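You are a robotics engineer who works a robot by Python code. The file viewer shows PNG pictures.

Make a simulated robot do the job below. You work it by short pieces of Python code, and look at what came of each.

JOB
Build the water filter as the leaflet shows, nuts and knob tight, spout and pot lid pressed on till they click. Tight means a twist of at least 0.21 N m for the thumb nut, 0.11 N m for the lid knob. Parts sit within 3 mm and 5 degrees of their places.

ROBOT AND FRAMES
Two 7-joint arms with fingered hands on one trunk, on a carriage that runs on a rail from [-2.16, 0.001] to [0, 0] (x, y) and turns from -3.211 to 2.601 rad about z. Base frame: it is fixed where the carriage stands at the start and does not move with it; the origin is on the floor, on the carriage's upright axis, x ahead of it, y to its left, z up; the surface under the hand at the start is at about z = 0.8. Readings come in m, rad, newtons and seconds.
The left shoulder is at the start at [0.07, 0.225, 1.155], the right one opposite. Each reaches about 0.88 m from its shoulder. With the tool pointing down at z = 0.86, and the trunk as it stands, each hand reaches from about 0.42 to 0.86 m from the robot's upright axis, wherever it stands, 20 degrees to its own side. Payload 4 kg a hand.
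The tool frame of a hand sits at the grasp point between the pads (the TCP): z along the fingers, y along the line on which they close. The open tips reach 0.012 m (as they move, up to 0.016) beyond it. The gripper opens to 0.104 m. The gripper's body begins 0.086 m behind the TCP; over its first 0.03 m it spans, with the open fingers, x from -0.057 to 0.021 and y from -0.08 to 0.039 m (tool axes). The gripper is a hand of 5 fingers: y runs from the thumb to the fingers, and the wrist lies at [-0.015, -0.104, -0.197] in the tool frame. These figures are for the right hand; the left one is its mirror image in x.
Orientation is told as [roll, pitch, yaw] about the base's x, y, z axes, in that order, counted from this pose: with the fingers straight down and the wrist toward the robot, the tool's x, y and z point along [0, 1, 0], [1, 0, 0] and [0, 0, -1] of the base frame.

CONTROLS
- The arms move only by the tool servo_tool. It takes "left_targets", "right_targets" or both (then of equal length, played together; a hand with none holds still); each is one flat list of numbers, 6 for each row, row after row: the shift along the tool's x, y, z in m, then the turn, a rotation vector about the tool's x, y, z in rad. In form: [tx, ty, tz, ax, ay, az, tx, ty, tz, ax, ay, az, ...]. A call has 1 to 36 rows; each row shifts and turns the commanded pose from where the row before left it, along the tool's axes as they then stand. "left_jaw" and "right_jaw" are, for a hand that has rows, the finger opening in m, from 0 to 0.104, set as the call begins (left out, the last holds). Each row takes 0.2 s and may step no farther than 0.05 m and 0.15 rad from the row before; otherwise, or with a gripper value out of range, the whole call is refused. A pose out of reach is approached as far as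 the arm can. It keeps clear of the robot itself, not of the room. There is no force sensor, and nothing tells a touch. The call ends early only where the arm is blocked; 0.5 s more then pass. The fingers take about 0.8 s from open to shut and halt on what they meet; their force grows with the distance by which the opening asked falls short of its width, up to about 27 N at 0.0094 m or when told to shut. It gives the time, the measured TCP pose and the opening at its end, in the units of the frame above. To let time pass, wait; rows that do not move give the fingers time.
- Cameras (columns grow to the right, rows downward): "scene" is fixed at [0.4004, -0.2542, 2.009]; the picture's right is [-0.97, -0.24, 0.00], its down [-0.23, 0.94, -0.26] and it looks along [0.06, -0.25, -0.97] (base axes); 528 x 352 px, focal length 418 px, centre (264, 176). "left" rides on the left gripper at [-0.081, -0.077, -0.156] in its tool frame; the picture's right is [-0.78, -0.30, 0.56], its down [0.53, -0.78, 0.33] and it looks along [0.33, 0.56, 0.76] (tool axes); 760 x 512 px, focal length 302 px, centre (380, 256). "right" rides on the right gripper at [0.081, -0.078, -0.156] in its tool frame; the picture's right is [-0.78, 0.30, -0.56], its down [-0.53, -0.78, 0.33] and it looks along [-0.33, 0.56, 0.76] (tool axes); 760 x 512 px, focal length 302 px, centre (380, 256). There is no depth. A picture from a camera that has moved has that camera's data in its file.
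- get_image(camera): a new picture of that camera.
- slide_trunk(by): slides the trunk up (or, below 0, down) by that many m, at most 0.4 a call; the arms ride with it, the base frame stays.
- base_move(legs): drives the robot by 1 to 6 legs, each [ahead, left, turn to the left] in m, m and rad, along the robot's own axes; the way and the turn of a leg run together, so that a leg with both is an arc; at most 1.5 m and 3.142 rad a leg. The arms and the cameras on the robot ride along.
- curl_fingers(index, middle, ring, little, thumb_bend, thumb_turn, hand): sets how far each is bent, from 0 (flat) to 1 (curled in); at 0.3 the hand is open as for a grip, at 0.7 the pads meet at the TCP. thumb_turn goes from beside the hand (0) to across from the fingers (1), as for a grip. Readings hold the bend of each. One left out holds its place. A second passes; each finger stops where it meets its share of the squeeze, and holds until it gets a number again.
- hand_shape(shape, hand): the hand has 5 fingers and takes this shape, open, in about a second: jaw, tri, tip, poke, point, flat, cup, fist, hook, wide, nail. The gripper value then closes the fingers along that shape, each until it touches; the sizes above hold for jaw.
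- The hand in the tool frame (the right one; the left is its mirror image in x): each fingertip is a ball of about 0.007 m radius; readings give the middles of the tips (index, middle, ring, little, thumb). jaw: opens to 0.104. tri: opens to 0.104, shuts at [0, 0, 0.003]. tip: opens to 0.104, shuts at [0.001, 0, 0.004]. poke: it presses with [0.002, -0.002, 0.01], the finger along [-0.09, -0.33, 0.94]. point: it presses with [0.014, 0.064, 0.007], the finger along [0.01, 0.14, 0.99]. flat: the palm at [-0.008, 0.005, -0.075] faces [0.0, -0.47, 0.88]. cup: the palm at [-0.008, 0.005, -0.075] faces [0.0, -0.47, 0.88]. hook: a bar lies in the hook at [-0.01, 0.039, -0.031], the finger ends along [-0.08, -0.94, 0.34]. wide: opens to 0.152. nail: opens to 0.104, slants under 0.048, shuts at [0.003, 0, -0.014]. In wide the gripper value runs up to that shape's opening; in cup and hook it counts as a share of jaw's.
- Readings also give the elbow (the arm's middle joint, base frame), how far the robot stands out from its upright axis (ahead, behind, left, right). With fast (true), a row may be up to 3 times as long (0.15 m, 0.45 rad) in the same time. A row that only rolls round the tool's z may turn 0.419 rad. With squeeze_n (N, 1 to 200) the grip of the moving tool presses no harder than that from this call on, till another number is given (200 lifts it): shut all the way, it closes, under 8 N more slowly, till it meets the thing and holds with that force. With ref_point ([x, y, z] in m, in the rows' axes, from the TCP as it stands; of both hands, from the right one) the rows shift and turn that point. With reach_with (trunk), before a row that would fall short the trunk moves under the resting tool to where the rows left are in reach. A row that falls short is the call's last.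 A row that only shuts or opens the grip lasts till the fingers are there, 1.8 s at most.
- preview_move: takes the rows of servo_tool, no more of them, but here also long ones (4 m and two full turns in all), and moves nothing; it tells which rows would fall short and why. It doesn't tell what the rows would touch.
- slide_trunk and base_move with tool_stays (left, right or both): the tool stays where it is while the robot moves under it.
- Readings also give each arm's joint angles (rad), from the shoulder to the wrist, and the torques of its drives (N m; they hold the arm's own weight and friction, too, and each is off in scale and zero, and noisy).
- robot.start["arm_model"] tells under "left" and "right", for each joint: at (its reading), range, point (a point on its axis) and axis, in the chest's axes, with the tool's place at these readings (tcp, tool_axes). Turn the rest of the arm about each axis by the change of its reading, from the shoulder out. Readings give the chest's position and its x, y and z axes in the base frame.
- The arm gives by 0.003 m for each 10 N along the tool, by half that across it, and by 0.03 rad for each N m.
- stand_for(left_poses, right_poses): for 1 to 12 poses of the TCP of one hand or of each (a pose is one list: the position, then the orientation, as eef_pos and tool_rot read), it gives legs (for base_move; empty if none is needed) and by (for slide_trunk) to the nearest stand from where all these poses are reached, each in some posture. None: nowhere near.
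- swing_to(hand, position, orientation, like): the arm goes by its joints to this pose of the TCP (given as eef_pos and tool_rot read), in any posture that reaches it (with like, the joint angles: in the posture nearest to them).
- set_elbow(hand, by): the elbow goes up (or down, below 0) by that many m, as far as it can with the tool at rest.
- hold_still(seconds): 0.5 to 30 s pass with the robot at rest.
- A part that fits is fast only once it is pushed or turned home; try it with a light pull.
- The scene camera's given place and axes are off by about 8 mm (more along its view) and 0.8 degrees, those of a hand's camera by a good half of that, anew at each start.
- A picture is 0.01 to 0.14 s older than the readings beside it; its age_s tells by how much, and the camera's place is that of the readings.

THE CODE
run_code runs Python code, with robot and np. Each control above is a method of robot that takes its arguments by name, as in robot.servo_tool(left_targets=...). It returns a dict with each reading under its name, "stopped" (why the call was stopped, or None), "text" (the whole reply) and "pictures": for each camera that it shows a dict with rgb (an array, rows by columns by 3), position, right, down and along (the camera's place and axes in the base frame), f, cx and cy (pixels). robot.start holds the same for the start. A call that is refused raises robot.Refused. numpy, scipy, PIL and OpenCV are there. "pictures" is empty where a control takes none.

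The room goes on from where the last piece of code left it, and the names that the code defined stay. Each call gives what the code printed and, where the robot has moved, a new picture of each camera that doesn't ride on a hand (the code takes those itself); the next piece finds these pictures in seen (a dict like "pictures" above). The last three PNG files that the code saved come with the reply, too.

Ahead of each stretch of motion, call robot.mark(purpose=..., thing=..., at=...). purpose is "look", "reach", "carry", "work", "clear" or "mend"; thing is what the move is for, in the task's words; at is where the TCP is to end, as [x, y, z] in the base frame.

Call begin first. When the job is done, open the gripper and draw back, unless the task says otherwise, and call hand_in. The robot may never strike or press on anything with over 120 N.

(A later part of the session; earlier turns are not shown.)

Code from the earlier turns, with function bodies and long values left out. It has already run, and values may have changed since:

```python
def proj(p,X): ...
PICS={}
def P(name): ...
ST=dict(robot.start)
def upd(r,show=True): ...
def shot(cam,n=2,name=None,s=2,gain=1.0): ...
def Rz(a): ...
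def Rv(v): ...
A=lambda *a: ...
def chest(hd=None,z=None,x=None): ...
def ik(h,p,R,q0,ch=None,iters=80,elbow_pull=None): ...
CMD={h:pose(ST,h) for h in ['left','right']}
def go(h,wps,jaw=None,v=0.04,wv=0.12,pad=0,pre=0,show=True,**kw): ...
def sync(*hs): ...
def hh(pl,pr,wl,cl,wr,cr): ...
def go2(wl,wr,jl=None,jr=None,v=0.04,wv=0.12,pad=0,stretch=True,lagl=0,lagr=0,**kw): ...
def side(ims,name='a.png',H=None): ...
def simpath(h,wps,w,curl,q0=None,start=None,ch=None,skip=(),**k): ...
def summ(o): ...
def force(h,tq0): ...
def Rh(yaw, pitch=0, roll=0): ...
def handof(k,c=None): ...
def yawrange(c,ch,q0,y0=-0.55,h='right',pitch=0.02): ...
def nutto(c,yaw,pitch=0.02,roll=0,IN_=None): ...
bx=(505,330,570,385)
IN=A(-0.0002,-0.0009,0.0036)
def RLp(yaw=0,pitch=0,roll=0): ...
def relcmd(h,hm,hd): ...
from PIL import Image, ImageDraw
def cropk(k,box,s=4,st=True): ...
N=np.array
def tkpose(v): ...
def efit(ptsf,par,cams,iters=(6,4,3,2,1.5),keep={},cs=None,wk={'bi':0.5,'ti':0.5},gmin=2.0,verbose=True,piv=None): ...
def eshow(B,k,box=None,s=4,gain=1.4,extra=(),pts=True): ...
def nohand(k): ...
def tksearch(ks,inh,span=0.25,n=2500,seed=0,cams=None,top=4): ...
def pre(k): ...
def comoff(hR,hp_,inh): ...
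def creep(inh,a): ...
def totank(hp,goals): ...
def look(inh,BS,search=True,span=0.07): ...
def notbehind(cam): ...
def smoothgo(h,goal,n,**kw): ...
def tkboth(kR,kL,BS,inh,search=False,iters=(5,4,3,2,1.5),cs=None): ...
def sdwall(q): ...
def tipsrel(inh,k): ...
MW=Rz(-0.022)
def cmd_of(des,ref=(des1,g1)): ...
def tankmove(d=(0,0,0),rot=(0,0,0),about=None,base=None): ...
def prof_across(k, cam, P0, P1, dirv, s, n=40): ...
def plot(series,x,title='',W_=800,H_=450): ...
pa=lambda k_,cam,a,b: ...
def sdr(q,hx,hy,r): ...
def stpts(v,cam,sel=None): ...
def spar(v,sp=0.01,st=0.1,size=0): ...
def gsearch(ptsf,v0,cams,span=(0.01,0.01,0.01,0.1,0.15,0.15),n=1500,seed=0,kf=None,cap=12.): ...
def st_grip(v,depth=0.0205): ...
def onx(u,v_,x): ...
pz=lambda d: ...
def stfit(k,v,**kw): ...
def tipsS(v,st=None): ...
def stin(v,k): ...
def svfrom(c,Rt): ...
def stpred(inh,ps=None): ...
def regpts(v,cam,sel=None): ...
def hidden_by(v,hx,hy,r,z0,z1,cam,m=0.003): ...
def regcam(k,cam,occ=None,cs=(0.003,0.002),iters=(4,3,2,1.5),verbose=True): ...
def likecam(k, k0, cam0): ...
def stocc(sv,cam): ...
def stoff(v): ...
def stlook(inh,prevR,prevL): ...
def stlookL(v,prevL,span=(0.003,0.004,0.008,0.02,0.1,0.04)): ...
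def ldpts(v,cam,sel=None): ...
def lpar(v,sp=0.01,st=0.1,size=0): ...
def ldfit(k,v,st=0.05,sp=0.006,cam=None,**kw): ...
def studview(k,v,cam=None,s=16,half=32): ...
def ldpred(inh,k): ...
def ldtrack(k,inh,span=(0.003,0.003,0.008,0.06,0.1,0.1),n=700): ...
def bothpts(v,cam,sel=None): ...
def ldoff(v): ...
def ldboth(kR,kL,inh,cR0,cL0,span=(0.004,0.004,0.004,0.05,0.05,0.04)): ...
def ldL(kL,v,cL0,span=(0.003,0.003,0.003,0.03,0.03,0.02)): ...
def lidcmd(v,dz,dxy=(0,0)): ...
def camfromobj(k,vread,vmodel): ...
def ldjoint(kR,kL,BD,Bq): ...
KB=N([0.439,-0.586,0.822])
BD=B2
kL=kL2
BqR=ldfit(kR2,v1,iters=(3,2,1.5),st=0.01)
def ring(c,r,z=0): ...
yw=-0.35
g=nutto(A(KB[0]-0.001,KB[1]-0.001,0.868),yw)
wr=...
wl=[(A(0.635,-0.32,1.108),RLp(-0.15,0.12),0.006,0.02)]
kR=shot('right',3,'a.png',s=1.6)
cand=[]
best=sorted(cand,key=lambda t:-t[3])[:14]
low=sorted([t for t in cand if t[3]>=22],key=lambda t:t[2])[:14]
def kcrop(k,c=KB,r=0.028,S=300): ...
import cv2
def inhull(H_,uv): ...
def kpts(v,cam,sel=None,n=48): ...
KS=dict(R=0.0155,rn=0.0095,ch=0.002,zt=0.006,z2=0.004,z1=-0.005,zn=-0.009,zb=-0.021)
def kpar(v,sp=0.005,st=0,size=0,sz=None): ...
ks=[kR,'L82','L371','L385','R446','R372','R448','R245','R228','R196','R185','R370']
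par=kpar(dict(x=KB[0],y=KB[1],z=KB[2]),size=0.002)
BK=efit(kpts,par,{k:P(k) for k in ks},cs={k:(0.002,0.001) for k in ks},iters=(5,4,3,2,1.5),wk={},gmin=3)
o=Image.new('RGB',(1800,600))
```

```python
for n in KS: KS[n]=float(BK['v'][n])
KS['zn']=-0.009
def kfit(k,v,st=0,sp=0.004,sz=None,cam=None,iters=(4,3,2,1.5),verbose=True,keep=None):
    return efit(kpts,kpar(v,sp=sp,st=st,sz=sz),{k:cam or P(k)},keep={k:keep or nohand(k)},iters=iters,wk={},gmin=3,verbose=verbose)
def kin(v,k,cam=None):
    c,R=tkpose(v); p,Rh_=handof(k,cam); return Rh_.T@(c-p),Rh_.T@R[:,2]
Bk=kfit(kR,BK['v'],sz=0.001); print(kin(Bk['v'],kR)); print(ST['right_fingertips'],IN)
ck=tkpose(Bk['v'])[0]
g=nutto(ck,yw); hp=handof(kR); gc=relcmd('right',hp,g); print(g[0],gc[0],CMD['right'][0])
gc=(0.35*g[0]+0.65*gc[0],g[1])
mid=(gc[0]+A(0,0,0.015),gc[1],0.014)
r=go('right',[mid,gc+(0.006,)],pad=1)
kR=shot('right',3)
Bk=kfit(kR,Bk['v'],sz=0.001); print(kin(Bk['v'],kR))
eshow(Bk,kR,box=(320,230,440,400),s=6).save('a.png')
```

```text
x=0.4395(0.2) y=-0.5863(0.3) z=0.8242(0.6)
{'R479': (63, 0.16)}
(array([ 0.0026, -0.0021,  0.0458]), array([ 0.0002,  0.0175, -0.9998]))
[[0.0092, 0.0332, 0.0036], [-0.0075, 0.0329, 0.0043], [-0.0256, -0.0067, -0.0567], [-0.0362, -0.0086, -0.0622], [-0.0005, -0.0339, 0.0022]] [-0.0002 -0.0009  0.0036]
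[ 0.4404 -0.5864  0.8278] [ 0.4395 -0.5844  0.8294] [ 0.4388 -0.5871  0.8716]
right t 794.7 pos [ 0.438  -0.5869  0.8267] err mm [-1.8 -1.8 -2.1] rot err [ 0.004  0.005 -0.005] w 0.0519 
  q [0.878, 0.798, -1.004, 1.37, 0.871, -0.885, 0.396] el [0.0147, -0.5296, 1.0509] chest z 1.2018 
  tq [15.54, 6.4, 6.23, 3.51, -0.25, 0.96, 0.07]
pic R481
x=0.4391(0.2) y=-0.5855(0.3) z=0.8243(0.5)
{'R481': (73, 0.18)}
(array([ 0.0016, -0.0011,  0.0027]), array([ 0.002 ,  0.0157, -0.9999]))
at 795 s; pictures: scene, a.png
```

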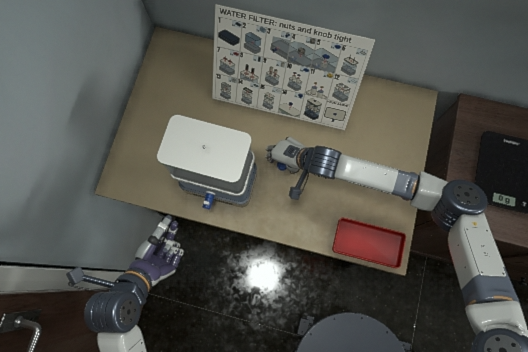

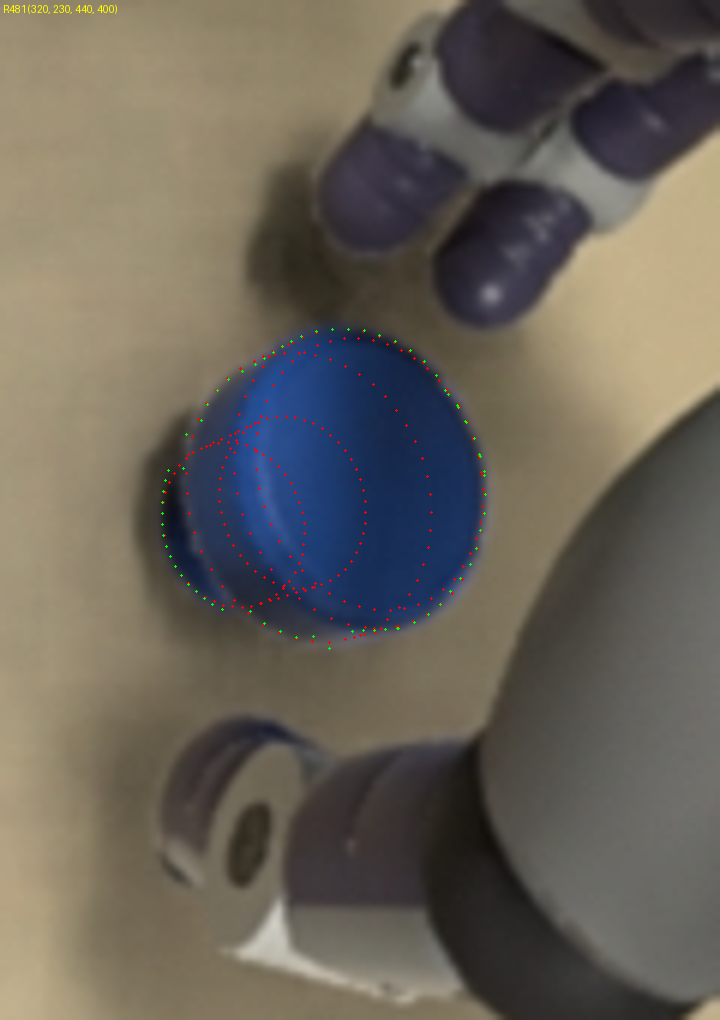

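```python
p0,R0=CMD['right']
r=go('right',[(p0+R0@A(0.0012,0,-0.0004),R0)],jaw=0.0,squeeze_n=6,pad=6)
print(ST['right_fingertips'],ST['right_bend'])
kR=shot('right',3)
Bk=kfit(kR,Bk['v'],st=0.05,sz=0.001); print(kin(Bk['v'],kR))
eshow(Bk,kR,box=(320,230,440,400),s=6).save('a.png')
```

```text
right t 796.6 pos [ 0.4399 -0.5859  0.828 ] err mm [-0.3 -2.  -1.2] rot err [ 0.003  0.002 -0.006] w 0.0257 
  q [0.878, 0.796, -1.004, 1.374, 0.869, -0.888, 0.401] el [0.0163, -0.5275, 1.0502] chest z 1.2018 
  tq [15.71, 5.91, 6.02, 3.64, -0.19, 0.84, 0.02]
[[0.0098, 0.0197, 0.0038], [-0.0068, 0.0192, 0.0036], [-0.0251, -0.0064, -0.0603], [-0.0361, -0.0084, -0.0656], [0.0012, -0.0213, 0.0029]] [0.61, 0.61, 0.98, 0.99, 0.6, 1.0]
pic R482
x=0.4397(0.4) y=-0.5854(0.6) z=0.8241(0.7) rx=0.0308(21.6) ry=0.0264(21.8)
{'R482': (40, 0.17)}
(array([ 0.0004, -0.0012,  0.0035]), array([-0.0188,  0.0515, -0.9985]))
at 797 s; pictures: scene, a.png
```

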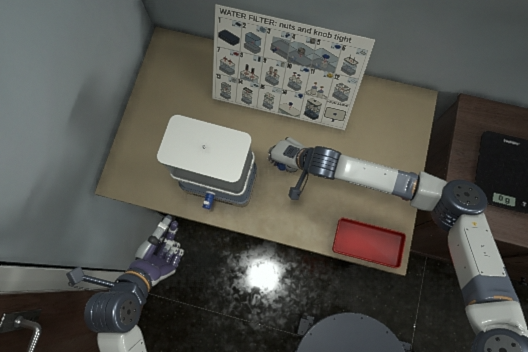

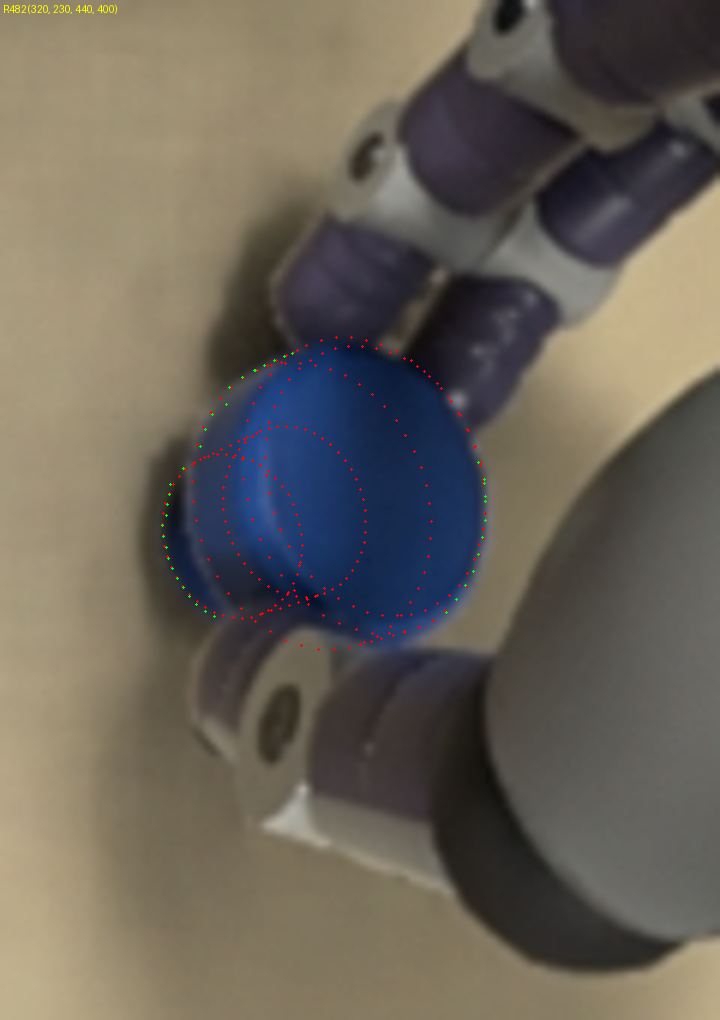

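```python
robot.mark(purpose='carry',thing='lid knob',at=[0.609,-0.501,1.145])
p0,R0=CMD['right']
r=go('right',[(p0+A(0,0,0.004),R0,0.004),(p0+A(0,0,0.024),R0,0.01)],squeeze_n=6)
kR=shot('right',3)
v=dict(Bk['v']); v['z']+=0.024; v['rx']=v['ry']=0
Bk=kfit(kR,v,st=0.03,sp=0.003); print(kin(Bk['v'],kR))
eshow(Bk,kR,box=(320,230,440,400),s=6).save('a.png')
ch2=chest(hd=-0.283)
KN=A(0.6085,-0.501,1.140)
print(yawrange(KN,ch2,N(ST['right_joint angles'])))
pe=Rz(-0.22)@A(0.6075,-0.503,1.175); print(pe)
wr=[(A(0.440,-0.595,0.93),Rh(-0.35,0.02),0.04),(A(0.445,-0.605,1.06),Rh(-0.15,0.02),0.045),(A(0.46,-0.617,1.14),Rh(0.12,0.02),0.04),(pe,Rh(0.33,0.02),0.025,0.1)]
o=simpath('right',wr,0.026,2,skip=('knob',)); summ(o); print([t[5] for t in o])
for y in (0.55,0.2,-0.2,-0.6,-1,-1.4,-1.7): print(y,hh(CMD['left'],(KN,Rh(y,0.02)),0.017,2,0.045,2)[:2])
ql,ep,er,pts=ik('left',*CMD['left'],N(ST['left_joint angles']),ch2); print(ql.round(2),ep,er,pts[3])
```

```text
right t 797.7 pos [ 0.4389 -0.5857  0.8517] err mm [-1.3 -1.8 -1.5] rot err [ 0.003  0.002 -0.006] w 0.026 
  q [0.906, 0.813, -0.988, 1.41, 0.885, -0.939, 0.405] el [0.0153, -0.534, 1.0603] chest z 1.2018 
  tq [16.41, 6.15, 6.4, 3.98, -0.09, 0.76, -0.04]
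pic R483
x=0.4373(0.4) y=-0.5864(0.6) z=0.8479(0.8) rx=0.0264(16.0) ry=0.0017(19.1)
{'R483': (42, 0.15)}
(array([-0.0004, -0.0014,  0.0044]), array([-0.0242,  0.0269, -0.9993]))
[(0.73, [1.6, 0.4, -0.8, 0.5, 1.4, -1.6, -1.0], np.float64(1.18)), (-1.83, [1.7, 0.2, -1.4, 0.5, 0.8, -1.9, 1.6], np.float64(1.19))]
[ 0.4831 -0.6235  1.175 ]
n 11 min clear (45, 'index', 'plate') maxerr 0.0 max dq 0.18 q4max 1.47 end q [ 1.65  0.52 -0.87  0.61  1.45 -1.56 -0.75] el [ 0.14 -0.51  1.24] min el z 1.074
[(45, 'index', 'plate'), (47, 'index', 'plate'), (51, 'index', 'plate'), (51, 'index', 'utank'), (50, 'index', 'strainer'), (48, 'index', 'lid'), (52, 'index', 'lid'), (60, 'index', 'lid'), (64, 'index', 'lid'), (68, 'index', 'lid'), (74, 'index', 'lid')]
0.55 [(138, 'thumb', 'index'), (148, 'index', 'index')]
0.2 [(149, 'thumb', 'index'), (156, 'index', 'index')]
-0.2 [(161, 'thumb', 'index'), (165, 'thumb', 'thumb')]
-0.6 [(153, 'thumb', 'thumb'), (158, 'thumb', 'cam')]
-1 [(141, 'thumb', 'thumb'), (151, 'middle', 'thumb')]
-1.4 [(132, 'thumb', 'thumb'), (144, 'middle', 'thumb')]
-1.7 [(130, 'thumb', 'thumb'), (143, 'index', 'thumb')]
[ 1.37  0.04 -0.93  0.86  1.54 -1.3   2.37] 3.3922188703215066e-06 8.67150898504828e-06 [0.4515 0.1014 1.1472]
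at 798 s; pictures: scene, a.png
```

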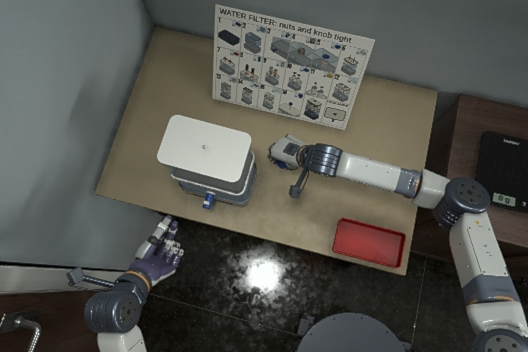

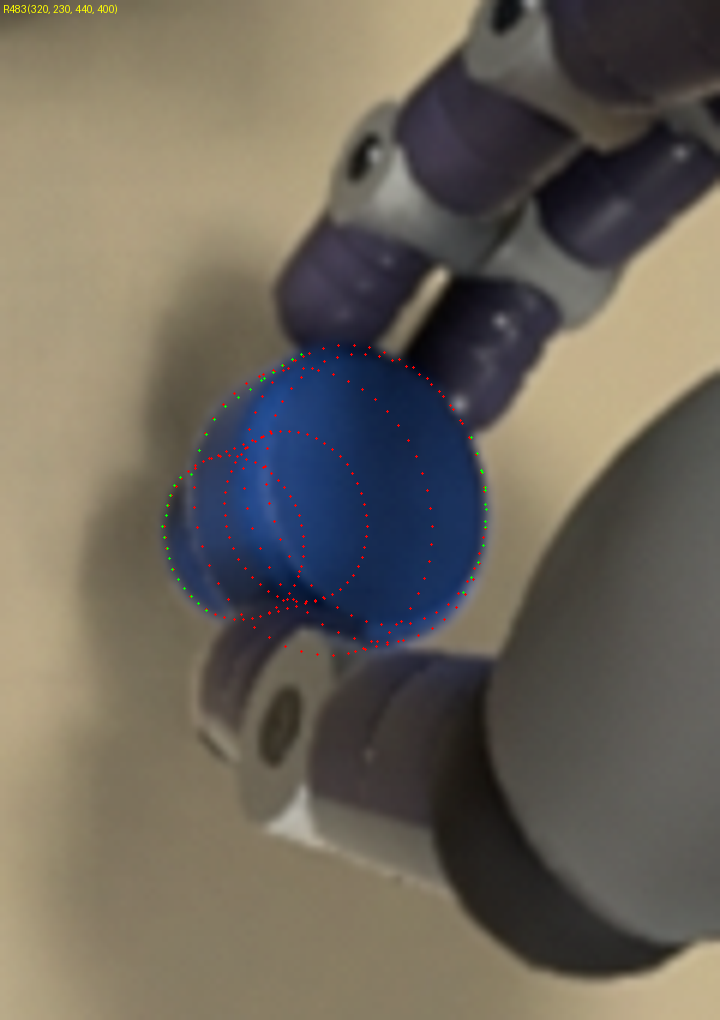

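```python
r=go('right',wr,squeeze_n=6)
assert not r['stopped'] and ST['right_gripper_width']>0.023 and ST['right_eef_pos'][2]>1.168
b0=N(ST['robot x, y, heading']); pr0=CMD['right']; 
r=upd(robot.base_move(legs=[[0,0,0.22]],tool_stays='left'))
print(r['text'][:300])
b1=N(ST['robot x, y, heading']); M=Rz(b1[2]-b0[2])
print('predicted cmd',M@(pr0[0]-A(b0[0],0,0))+A(b1[0],0,0))
kR=shot('right',3,'a.png',s=1.6)
kL2=shot('left',3,'b.png',s=1.6)
```

```text
right t 800.6 pos [ 0.4846 -0.6261  1.1732] err mm [ 1.5 -2.6 -1.8] rot err [-0.004  0.002 -0.006] w 0.0254 
  q [1.646, 0.499, -0.836, 0.586, 1.408, -1.56, -0.759] el [0.1454, -0.5083, 1.2414] chest z 1.2022 
  tq [20.27, 0.58, 2.5, 4.35, 0.47, 0.79, 0.07]
t 803.0 stopped None base [-0.0023, 0.0044, -0.28] chest z 1.2013
  left [0.6346, -0.3214, 1.1108] [0.001, 1.452, 1.42] w 0.0173 q [1.379, 0.042, -0.937, 0.853, 1.548, -1.295, 2.368] el [0.4522, 0.1045, 1.1455]
  right [0.6106, -0.5057, 1.1732] [-0.003, -0.015, 0.542] w 0.0254 q [1.649, 0.499, -0.838, 0.583, 1.408, -1.562, -0.759] el [0.2503, -0.4621, 1.24]
time_s: 803.0
left_eef_pos: [0.6346, -0.3214, 1.1108]
left_tool_rot: [0.001, 1.452, 1.42]
left_gripper_width: 0.0173
left_shape: tri
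left_bend: [0.63, 0.64, 0.95, 0.96, 0.64, 1.0]
left_fingertips: [[-0.0096, 0.0163, 0.004], [0.0091, 0.0158, 0.0034], [0.0254, -0.0072, -0.0565], [0.0354, -0.0079, -0.0
predicted cmd [ 0.6078 -0.5009  1.175 ]
pic R484
pic L485
at 803 s; pictures: scene, a.png, b.png
```

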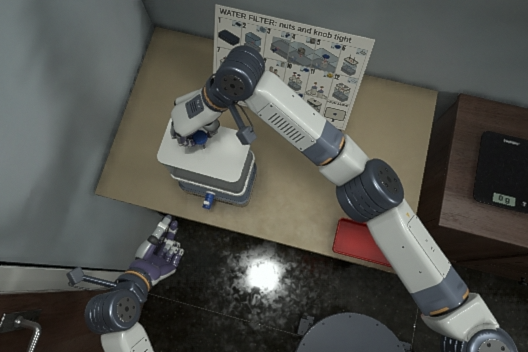

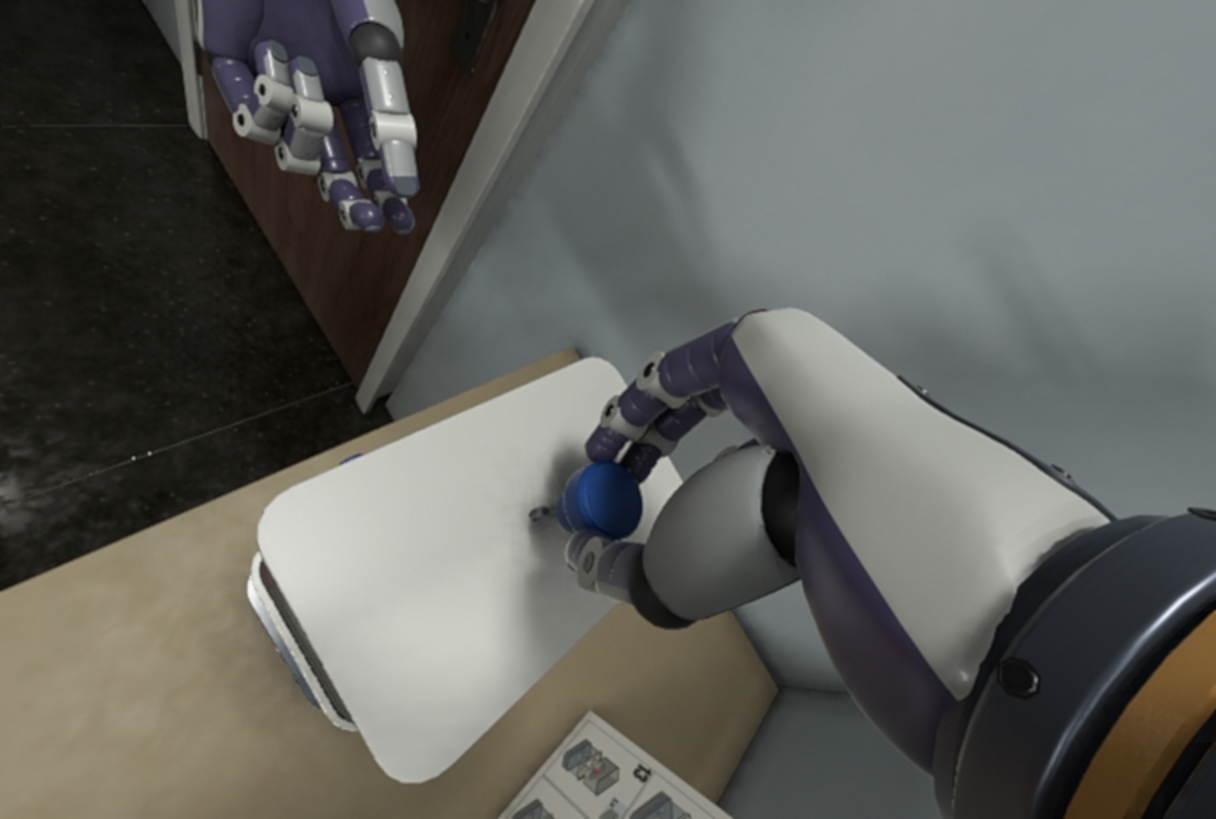

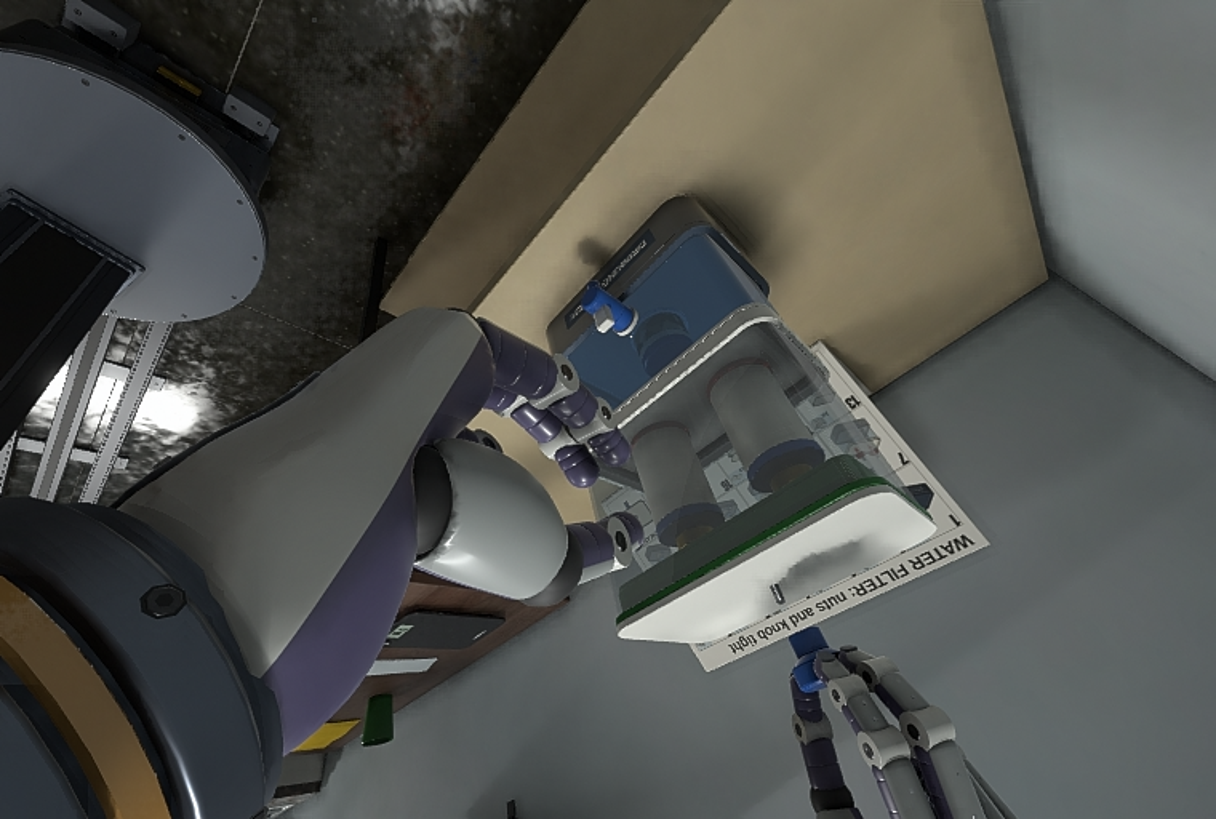

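```python
CMD['right']=(M@(pr0[0]-A(b0[0],0,0))+A(b1[0],0,0),M@pr0[1]); sync('left')
LV=dict(BD['v'])
def fixpar(v): return {n:(v[n],0 if n!='x' else 1e-6) for n in v}
def regL(k,cam,cs=(0.004,0.01),iters=(5,4,3,2,1.5),verbose=True):
    kf_={k:(lambda X,uv,K,a=nohand(k): (a(X,uv,K)|(K=='fb'))&(K!='bo'))}
    return efit(bothpts,fixpar(LV),{k:cam},keep=kf_,cs={k:cs},gmin=4,wk={'ri':0.5},iters=iters,piv=N([0.6087,-0.502,1.11]),verbose=verbose)
def regR(k,span=(0.004,0.004,0.004,0.02,0.01,0.01),v0=None,n=300):
    v1=gsearch(ldpts,v0 or BqR['v'],{k:P(k)},span=span,n=n); B=ldfit(k,v1,iters=(3,2,1.5),st=0.006)
    return B,camfromobj(k,B['v'],LV)
cL=likecam(kL2,kL,BD['C'][kL]); BL=regL(kL2,cL); cLn=BL['C'][kL2]
Bq,cRn=regR(kR)
kRa='R478'; cRa=camfromobj(kRa,BqR['v'],LV)
def spts(v,cam,sel=None,n=24):
    c,R=tkpose(v); cp=R.T@(N(cam['position'])-c); a=np.linspace(0,2*np.pi,n,endpoint=False); X=[];T=[];K=[]
    for nm,z in (('t',v['h']),('b',0)):
        X.append(np.c_[v['r']*np.cos(a),v['r']*np.sin(a),np.full(n,z)]); T.append(np.c_[-np.sin(a),np.cos(a),np.zeros(n)]); K+=[nm]*n
    d=np.hypot(cp[0],cp[1]); a0=np.arctan2(cp[1],cp[0]); m=6
    for sg in(1,-1):
        b=a0+sg*np.arccos(v['r']/d); X.append(np.c_[np.full(m,v['r']*np.cos(b)),np.full(m,v['r']*np.sin(b)),v['h']*(np.arange(m)+0.5)/m]); T.append(np.tile([0,0,1.],(m,1))); K+=['s']*m
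    X=np.vstack(X)@R.T+c; T=np.vstack(T)@R.T; K=N(K)
    if sel is None: uv=proj(cam,X); sel=inhull(uv,uv)<0.05
    return X,T,np.where(sel,K,'x'),sel
sp_=dict(x=(LV['x'],0.002),y=(LV['y'],0.002),z=(LV['z'],0.0003),yaw=(0,0),rx=(LV['rx'],0),ry=(LV['ry'],0),r=(0.003,0.0005),h=(0.0115,0.002))
cams={kL:BD['C'][kL],kL2:cLn,kRa:cRa,kR:cRn}
BS=efit(spts,sp_,cams,iters=(2,1.5,1.2),wk={},gmin=4,cs={k:(0.0004,0.0003) for k in cams})
side([eshow(BS,k,s=16,gain=1.1) for k in cams],'a.png',H=450)
side([eshow(BL,kL2,s=3),eshow(Bq,kR,s=3)],'b.png')
```

```text
x=0.6087(0.0)
{'L485': (311, 0.2)}
L485 [ 0.0006  0.0007 -0.0002 -0.0017 -0.0004 -0.003 ]
[950, 950, 950, 949] [-0.0008  0.0003 -0.0018 -0.0018 -0.0108  0.0044]
x=0.6067(0.1) y=-0.5005(0.1) z=1.1157(0.2) yaw=-0.0218(1.3) rx=-0.0040(4.7) ry=-0.0044(2.5)
{'R484': (81, 0.13)}
x=0.6087(0.2) y=-0.5010(0.3) z=1.1131(0.2) r=0.0027(0.1) h=0.0107(0.2)
{'L477': (38, 0.19), 'L485': (39, 0.13), 'R478': (38, 0.28), 'R484': (34, 0.36)}
L477 [ 0.0001 -0.     -0.0003  0.      0.      0.    ]
L485 [ 0.      0.0001 -0.0004  0.     -0.      0.    ]
R478 [-0.0002 -0.0003  0.0001  0.      0.     -0.    ]
R484 [ 0.0001  0.0002  0.0001  0.      0.     -0.    ]
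at 803 s; pictures: a.png, b.png
```

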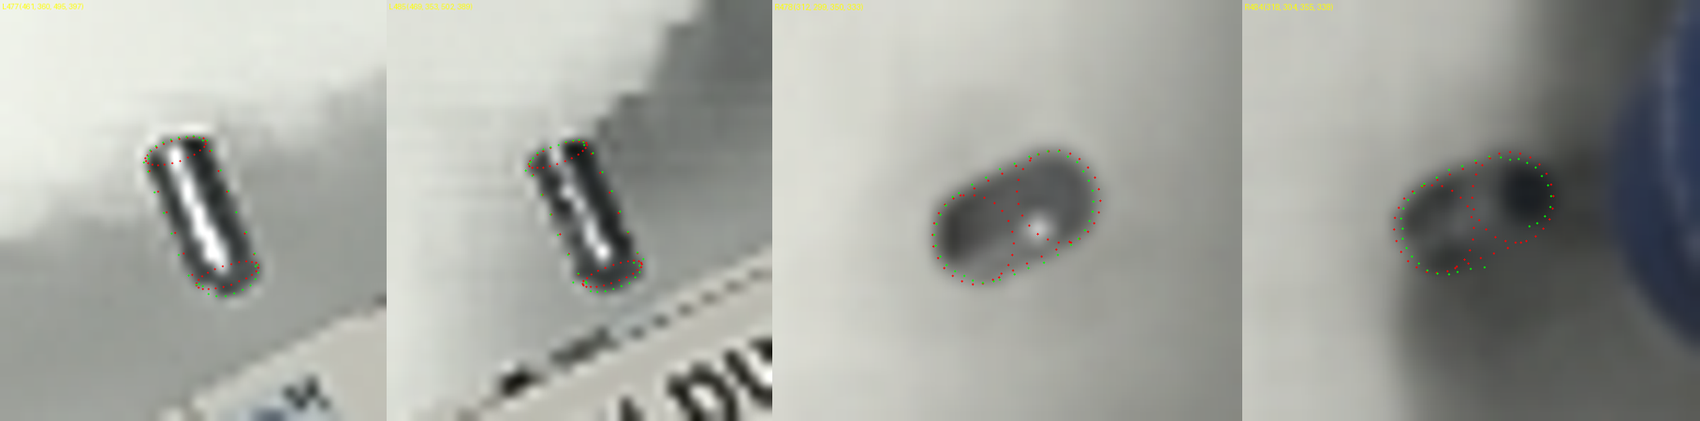

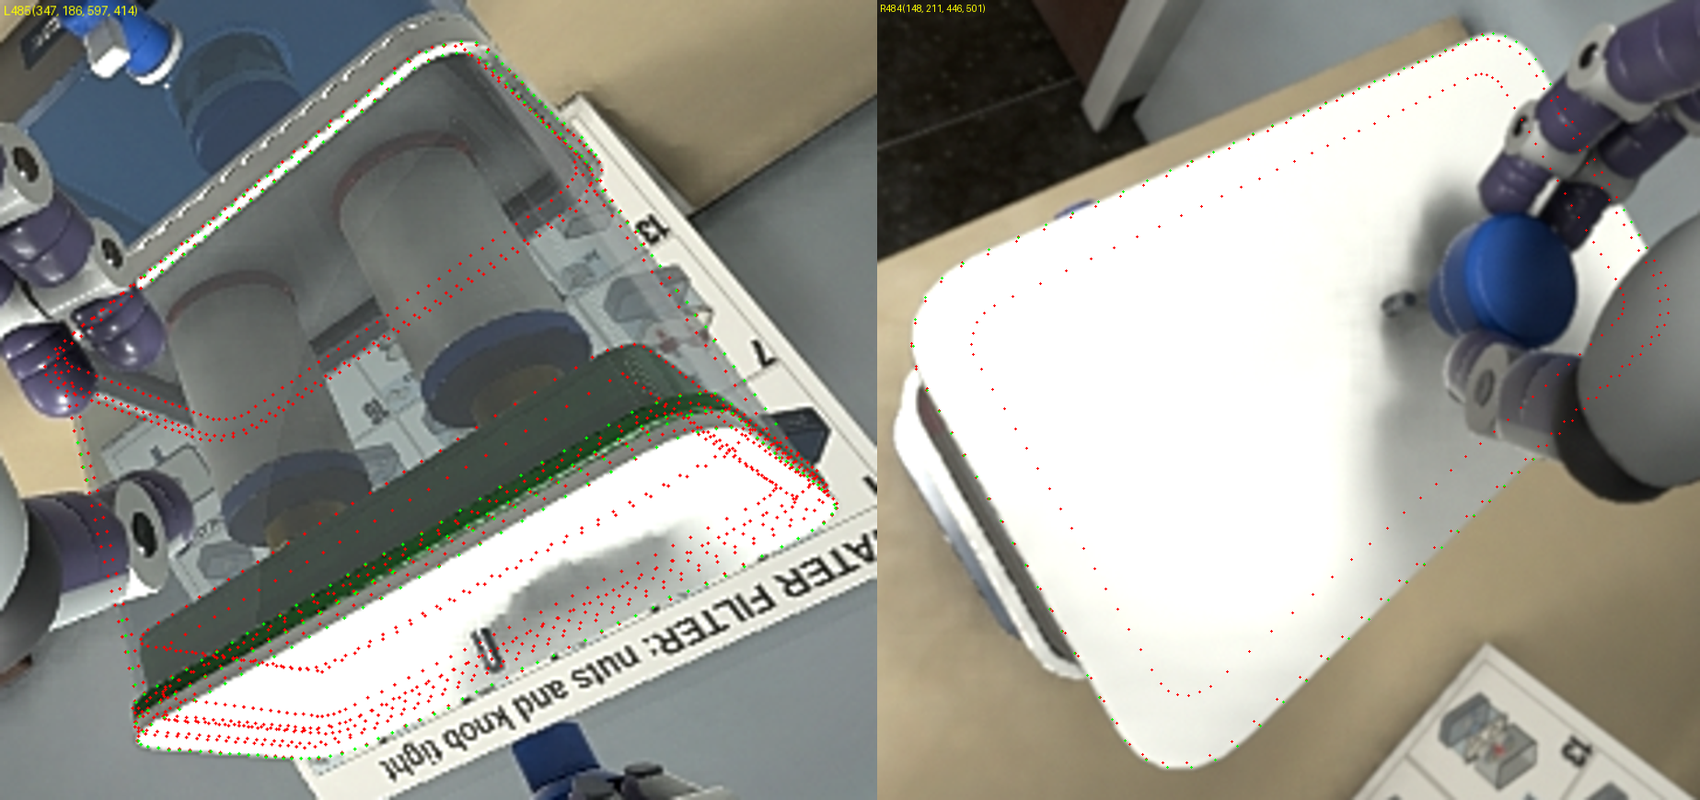

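```python
kL=kL2
def bluekeep(k,cam,vf):
    im=PICS[k]['rgb'].astype(float); 
    bl=((im[...,2]>1.55*im[...,0]+4)&(im[...,1]>1.08*im[...,0])).astype(np.uint8)
    # finger pixels of the right hand: purple or pale grey can't be told from the lid, so use geometry for those
    def f(X,uv,K):
        c,R=tkpose(vf); zc=(X-c)@R[:,2]; ax=proj(cam,c+np.outer(np.clip(zc,-0.016,0.0),R[:,2])); d=ax-uv; d/=np.linalg.norm(d,axis=1)[:,None]
        ok=np.ones(len(uv),bool)
        for s in (1.8,3.0):
            q=(uv+s*d).astype(int); ok&=bl[np.clip(q[:,1],0,bl.shape[0]-1),np.clip(q[:,0],0,bl.shape[1]-1)]>0
        q=(uv-2.5*d).astype(int); o=im[np.clip(q[:,1],0,bl.shape[0]-1),np.clip(q[:,0],0,bl.shape[1]-1)]
        ok&=~((o[:,2]>o[:,1]+6)&(o[:,0]>=o[:,1]-3))&(o.mean(1)>45)
        return ok
    return f
def kjoint(kR,kL,cR,cL,v,st=0.03,cs=(0.0005,0.001),iters=(3,2,1.5)):
    for it in (iters,(1.5,1.2)):
        nh=nohand(kR); bR=bluekeep(kR,cR,v)
        B=efit(kpts,kpar(v,sp=0.003,st=st),{kR:cR,kL:cL},keep={kR:lambda X,uv,K:nh(X,uv,K)&bR(X,uv,K),kL:bluekeep(kL,cL,v)},iters=it,wk={},gmin=3,cs={kR:cs,kL:(0.0003,0.0005)},verbose=it!=iters); v=B['v']
    c,R=tkpose(v); cl,Rl=tkpose(LV); base=Rl.T@(c+R[:,2]*KS['zb']-cl); hd=Rl.T@(c-cl)
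    print('knob base vs lid centre mm',(base*1e3).round(2),'head',(hd*1e3).round(2),'axis',(Rl.T@R[:,2]).round(3),'| in hand',[np.round(x,4) for x in kin(v,kR,B['C'][kR])])
    return B
def kguess(k,cam,inh=(-0.0003,-0.0012,0.004)):
    p,R=handof(k,cam); c=p+R@N(inh); return dict(x=c[0],y=c[1],z=c[2],yaw=0,rx=0,ry=0,**KS)
BJ=kjoint(kR,kL,cRn,cLn,kguess(kR,cRn))
side([eshow(BJ,k,s=12,gain=1.4) for k in (kR,kL)],'a.png',H=700)
print(handof(kR,cRn)[0],CMD['right'][0])
```

```text
x=0.6114(0.4) y=-0.5071(0.5) z=1.1656(0.3) rx=-0.0084(18.6) ry=0.0239(13.6)
{'R484': (24, 0.13), 'L485': (42, 0.18)}
R484 [-0.0001  0.0001 -0.0001 -0.     -0.      0.    ]
L485 [ 0. -0.  0.  0.  0. -0.]
knob base vs lid centre mm [ 2.28 -6.38 30.86] head [ 2.81 -6.25 52.69] axis [0.025 0.006 1.   ] | in hand [array([-0.0009, -0.0016,  0.0045]), array([-0.0048,  0.038 , -0.9993])]
[ 0.6123 -0.5056  1.1701] [ 0.6078 -0.5009  1.175 ]
at 803 s; pictures: a.png
```

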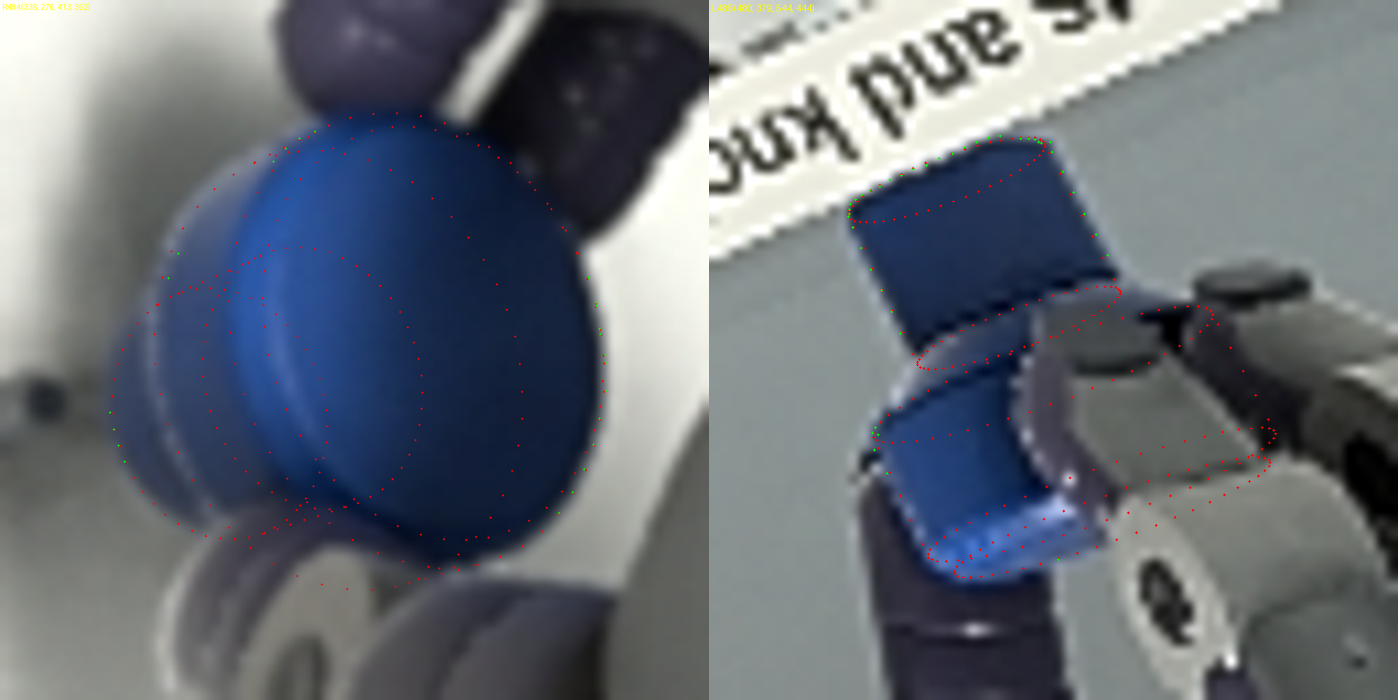

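```python
def look(v=None,show=True,n=2,st=0.03,stack=False):
    global kR,kL,Bq,cRn,cLn,BJ,BqR
    kR=shot('right',n); kL_=shot('left',n)
    Bq,cRn=regR(kR,v0=Bq['v']); cLn=dict(cLn); cLn['rgb']=PICS[kL_]['rgb']; kL=kL_
    BJ=kjoint(kR,kL,cRn,cLn,v or kguess(kR,cRn),st=st)
    if show: side([eshow(BJ,k,s=12,gain=1.4,extra=[spts(BS['v'],BJ['C'][k])[0]],box=bx(k)) for k in (kR,kL)],'a.png',H=750)
def bx(k,hw=48):
    uv=proj(BJ['C'][k],(tkpose(BJ['v'])[0]-A(0,0,0.012))[None])[0]; hw=hw if k[0]=='R' else 36
    return (int(uv[0])-hw,int(uv[1])-hw,int(uv[0])+hw,int(uv[1])+hw)
p0,R0=CMD['right']; d=MW@A(-0.0024,0.0063,-0.0160)
r=go('right',[(p0+d*A(0.8,0.8,0.55),R0,0.006),(p0+d,R0,0.003)],squeeze_n=6,pad=1)
look()
```

```text
right t 804.3 pos [ 0.6079 -0.4995  1.1575] err mm [ 2.4 -4.9 -1.5] rot err [-0.005  0.003 -0.011] w 0.0261 
  q [1.588, 0.534, -0.826, 0.689, 1.414, -1.546, -0.712] el [0.2478, -0.4731, 1.219] chest z 1.2013 
  tq [20.08, 0.8, 3.34, 3.96, 0.56, 0.8, -0.02]
pic R486
pic L487
[909, 904, 898, 898] [-0.0003  0.0008  0.0011  0.0007  0.0022  0.0084]
x=0.6067(0.1) y=-0.5004(0.1) z=1.1158(0.2) yaw=-0.0226(1.4) rx=0.0000(4.7) ry=-0.0007(2.6)
{'R486': (78, 0.11)}
x=0.6092(0.4) y=-0.5005(0.5) z=1.1498(0.3) rx=-0.0128(17.4) ry=0.0265(14.8)
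{'R486': (21, 0.18), 'L487': (41, 0.11)}
R486 [ 0.0002 -0.0001  0.0001 -0.     -0.      0.    ]
L487 [-0.0001  0.     -0.      0.      0.     -0.    ]
knob base vs lid centre mm [-0.08  0.23 15.15] head [ 0.51  0.45 36.98] axis [0.027 0.01  1.   ] | in hand [array([-0.0005, -0.0015,  0.0043]), array([-0.0092,  0.0419, -0.9991])]
at 804 s; pictures: scene, a.png
```

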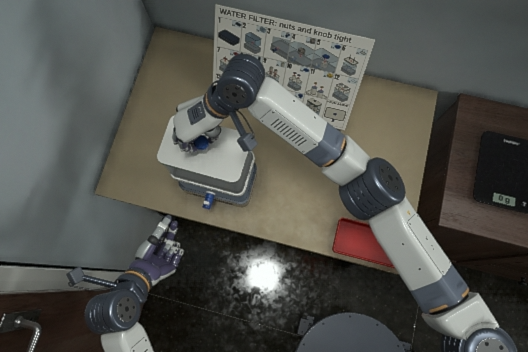

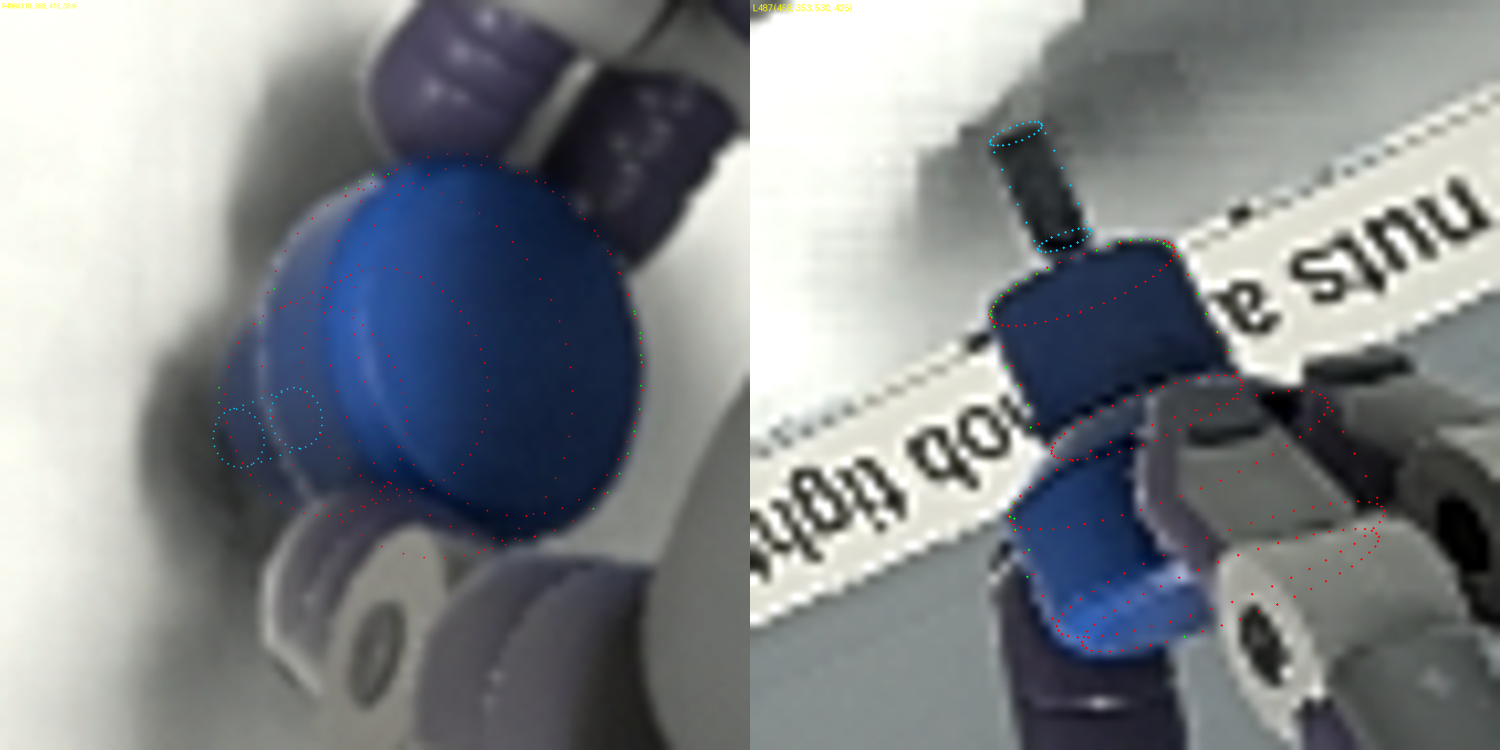

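```python
tq0=list(ST['right_joint torques'])
p0,R0=CMD['right']; Mt=Rv(A(0.004,-0.016,0)); pb=p0+R0@A(-0.0003,-0.0022,0.026)
p1=pb+Mt@(p0-pb)+A(0,-0.0002,-0.003); R1=Mt@R0
r=go('right',[(p1,R1,0.002),(p1+A(0,0,-0.005),R1,0.0017)],squeeze_n=6,pad=1)
print('F',force('right',tq0).round(1))
look()
```

```text
right t 805.7 pos [ 0.6083 -0.5008  1.1477] err mm [ 3.2 -5.9 -3.3] rot err [-0.006  0.006 -0.01 ] w 0.0261 
  q [1.555, 0.553, -0.815, 0.731, 1.419, -1.525, -0.703] el [0.2423, -0.4762, 1.2109] chest z 1.2013 
  tq [19.79, 1.21, 3.66, 4.41, 0.58, 0.78, 0.03]
F [ 0.9 -0.1 -0.1]
pic R488
pic L489
[880, 873, 873, 873] [ 0.001  -0.0005  0.0001 -0.0046  0.0127 -0.0075]
x=0.6078(0.1) y=-0.5009(0.1) z=1.1155(0.2) yaw=-0.0234(1.4) rx=0.0101(5.2) ry=-0.0031(2.6)
{'R488': (74, 0.14)}
x=0.6088(0.4) y=-0.4998(0.5) z=1.1416(0.3) rx=-0.0210(19.8) ry=-0.0068(15.6)
{'R488': (17, 0.09), 'L489': (42, 0.2)}
R488 [ 0.0002 -0.0001  0.0001 -0.     -0.     -0.    ]
L489 [-0.0001  0.     -0.      0.      0.      0.    ]
knob base vs lid centre mm [0.27 0.72 6.93] head [ 0.13  1.12 28.76] axis [-0.006  0.019  1.   ] | in hand [array([-0.0002, -0.0017,  0.004 ]), array([ 0.003 ,  0.0254, -0.9997])]
at 806 s; pictures: scene, a.png
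```

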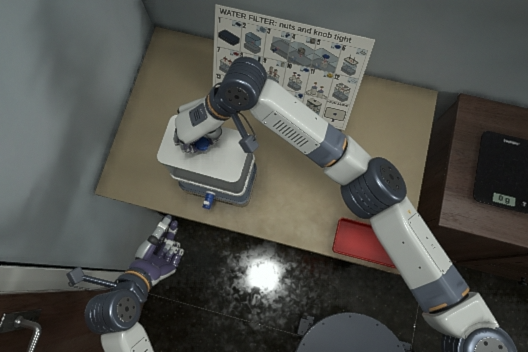

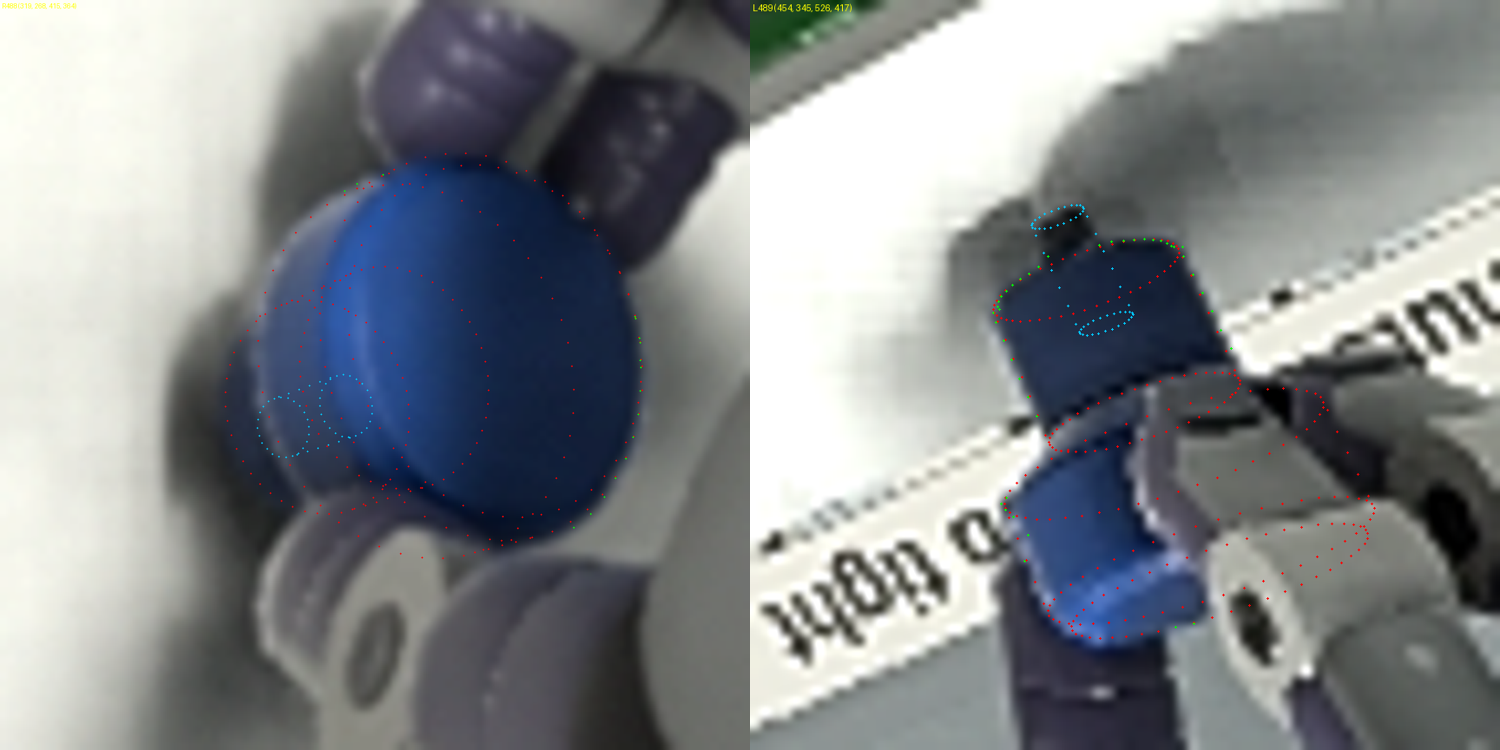

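```python
tq0=list(ST['right_joint torques'])
p0,R0=CMD['right']
r=go('right',[(p0+A(-0.0002,-0.0005,-0.0045),R0,0.0015)],squeeze_n=6,pad=1)
print('F',force('right',tq0).round(1))
look()
```

```text
right t 806.8 pos [ 0.6078 -0.5001  1.1449] err mm [ 2.9 -4.7 -1.6] rot err [-0.007  0.005 -0.01 ] w 0.0262 
  q [1.546, 0.559, -0.813, 0.744, 1.419, -1.522, -0.702] el [0.2423, -0.4776, 1.2076] chest z 1.2014 
  tq [18.91, 0.42, 3.26, 3.86, 0.4, 0.52, 0.06]
F [-0.6 -0.7  1.6]
pic R490
pic L491
[845, 844, 844, 843] [-0.0005  0.0002  0.001  -0.0025 -0.003  -0.0041]
x=0.6069(0.1) y=-0.5007(0.1) z=1.1160(0.2) yaw=-0.0215(1.4) rx=0.0044(4.9) ry=-0.0013(2.6)
{'R490': (74, 0.13)}
x=0.6088(0.4) y=-0.5009(0.6) z=1.1383(0.4) rx=-0.0286(21.0) ry=0.0133(17.2)
{'R490': (13, 0.22), 'L491': (40, 0.18)}
R490 [ 0.0001 -0.0001  0.0001 -0.     -0.      0.    ]
L491 [-0.  0. -0.  0. -0. -0.]
knob base vs lid centre mm [-0.15 -0.48  3.65] head [ 0.16  0.1  25.48] axis [0.014 0.026 1.   ] | in hand [array([-0.0008, -0.0016,  0.0043]), array([ 0.0031,  0.0507, -0.9987])]
at 807 s; pictures: scene, a.png
```

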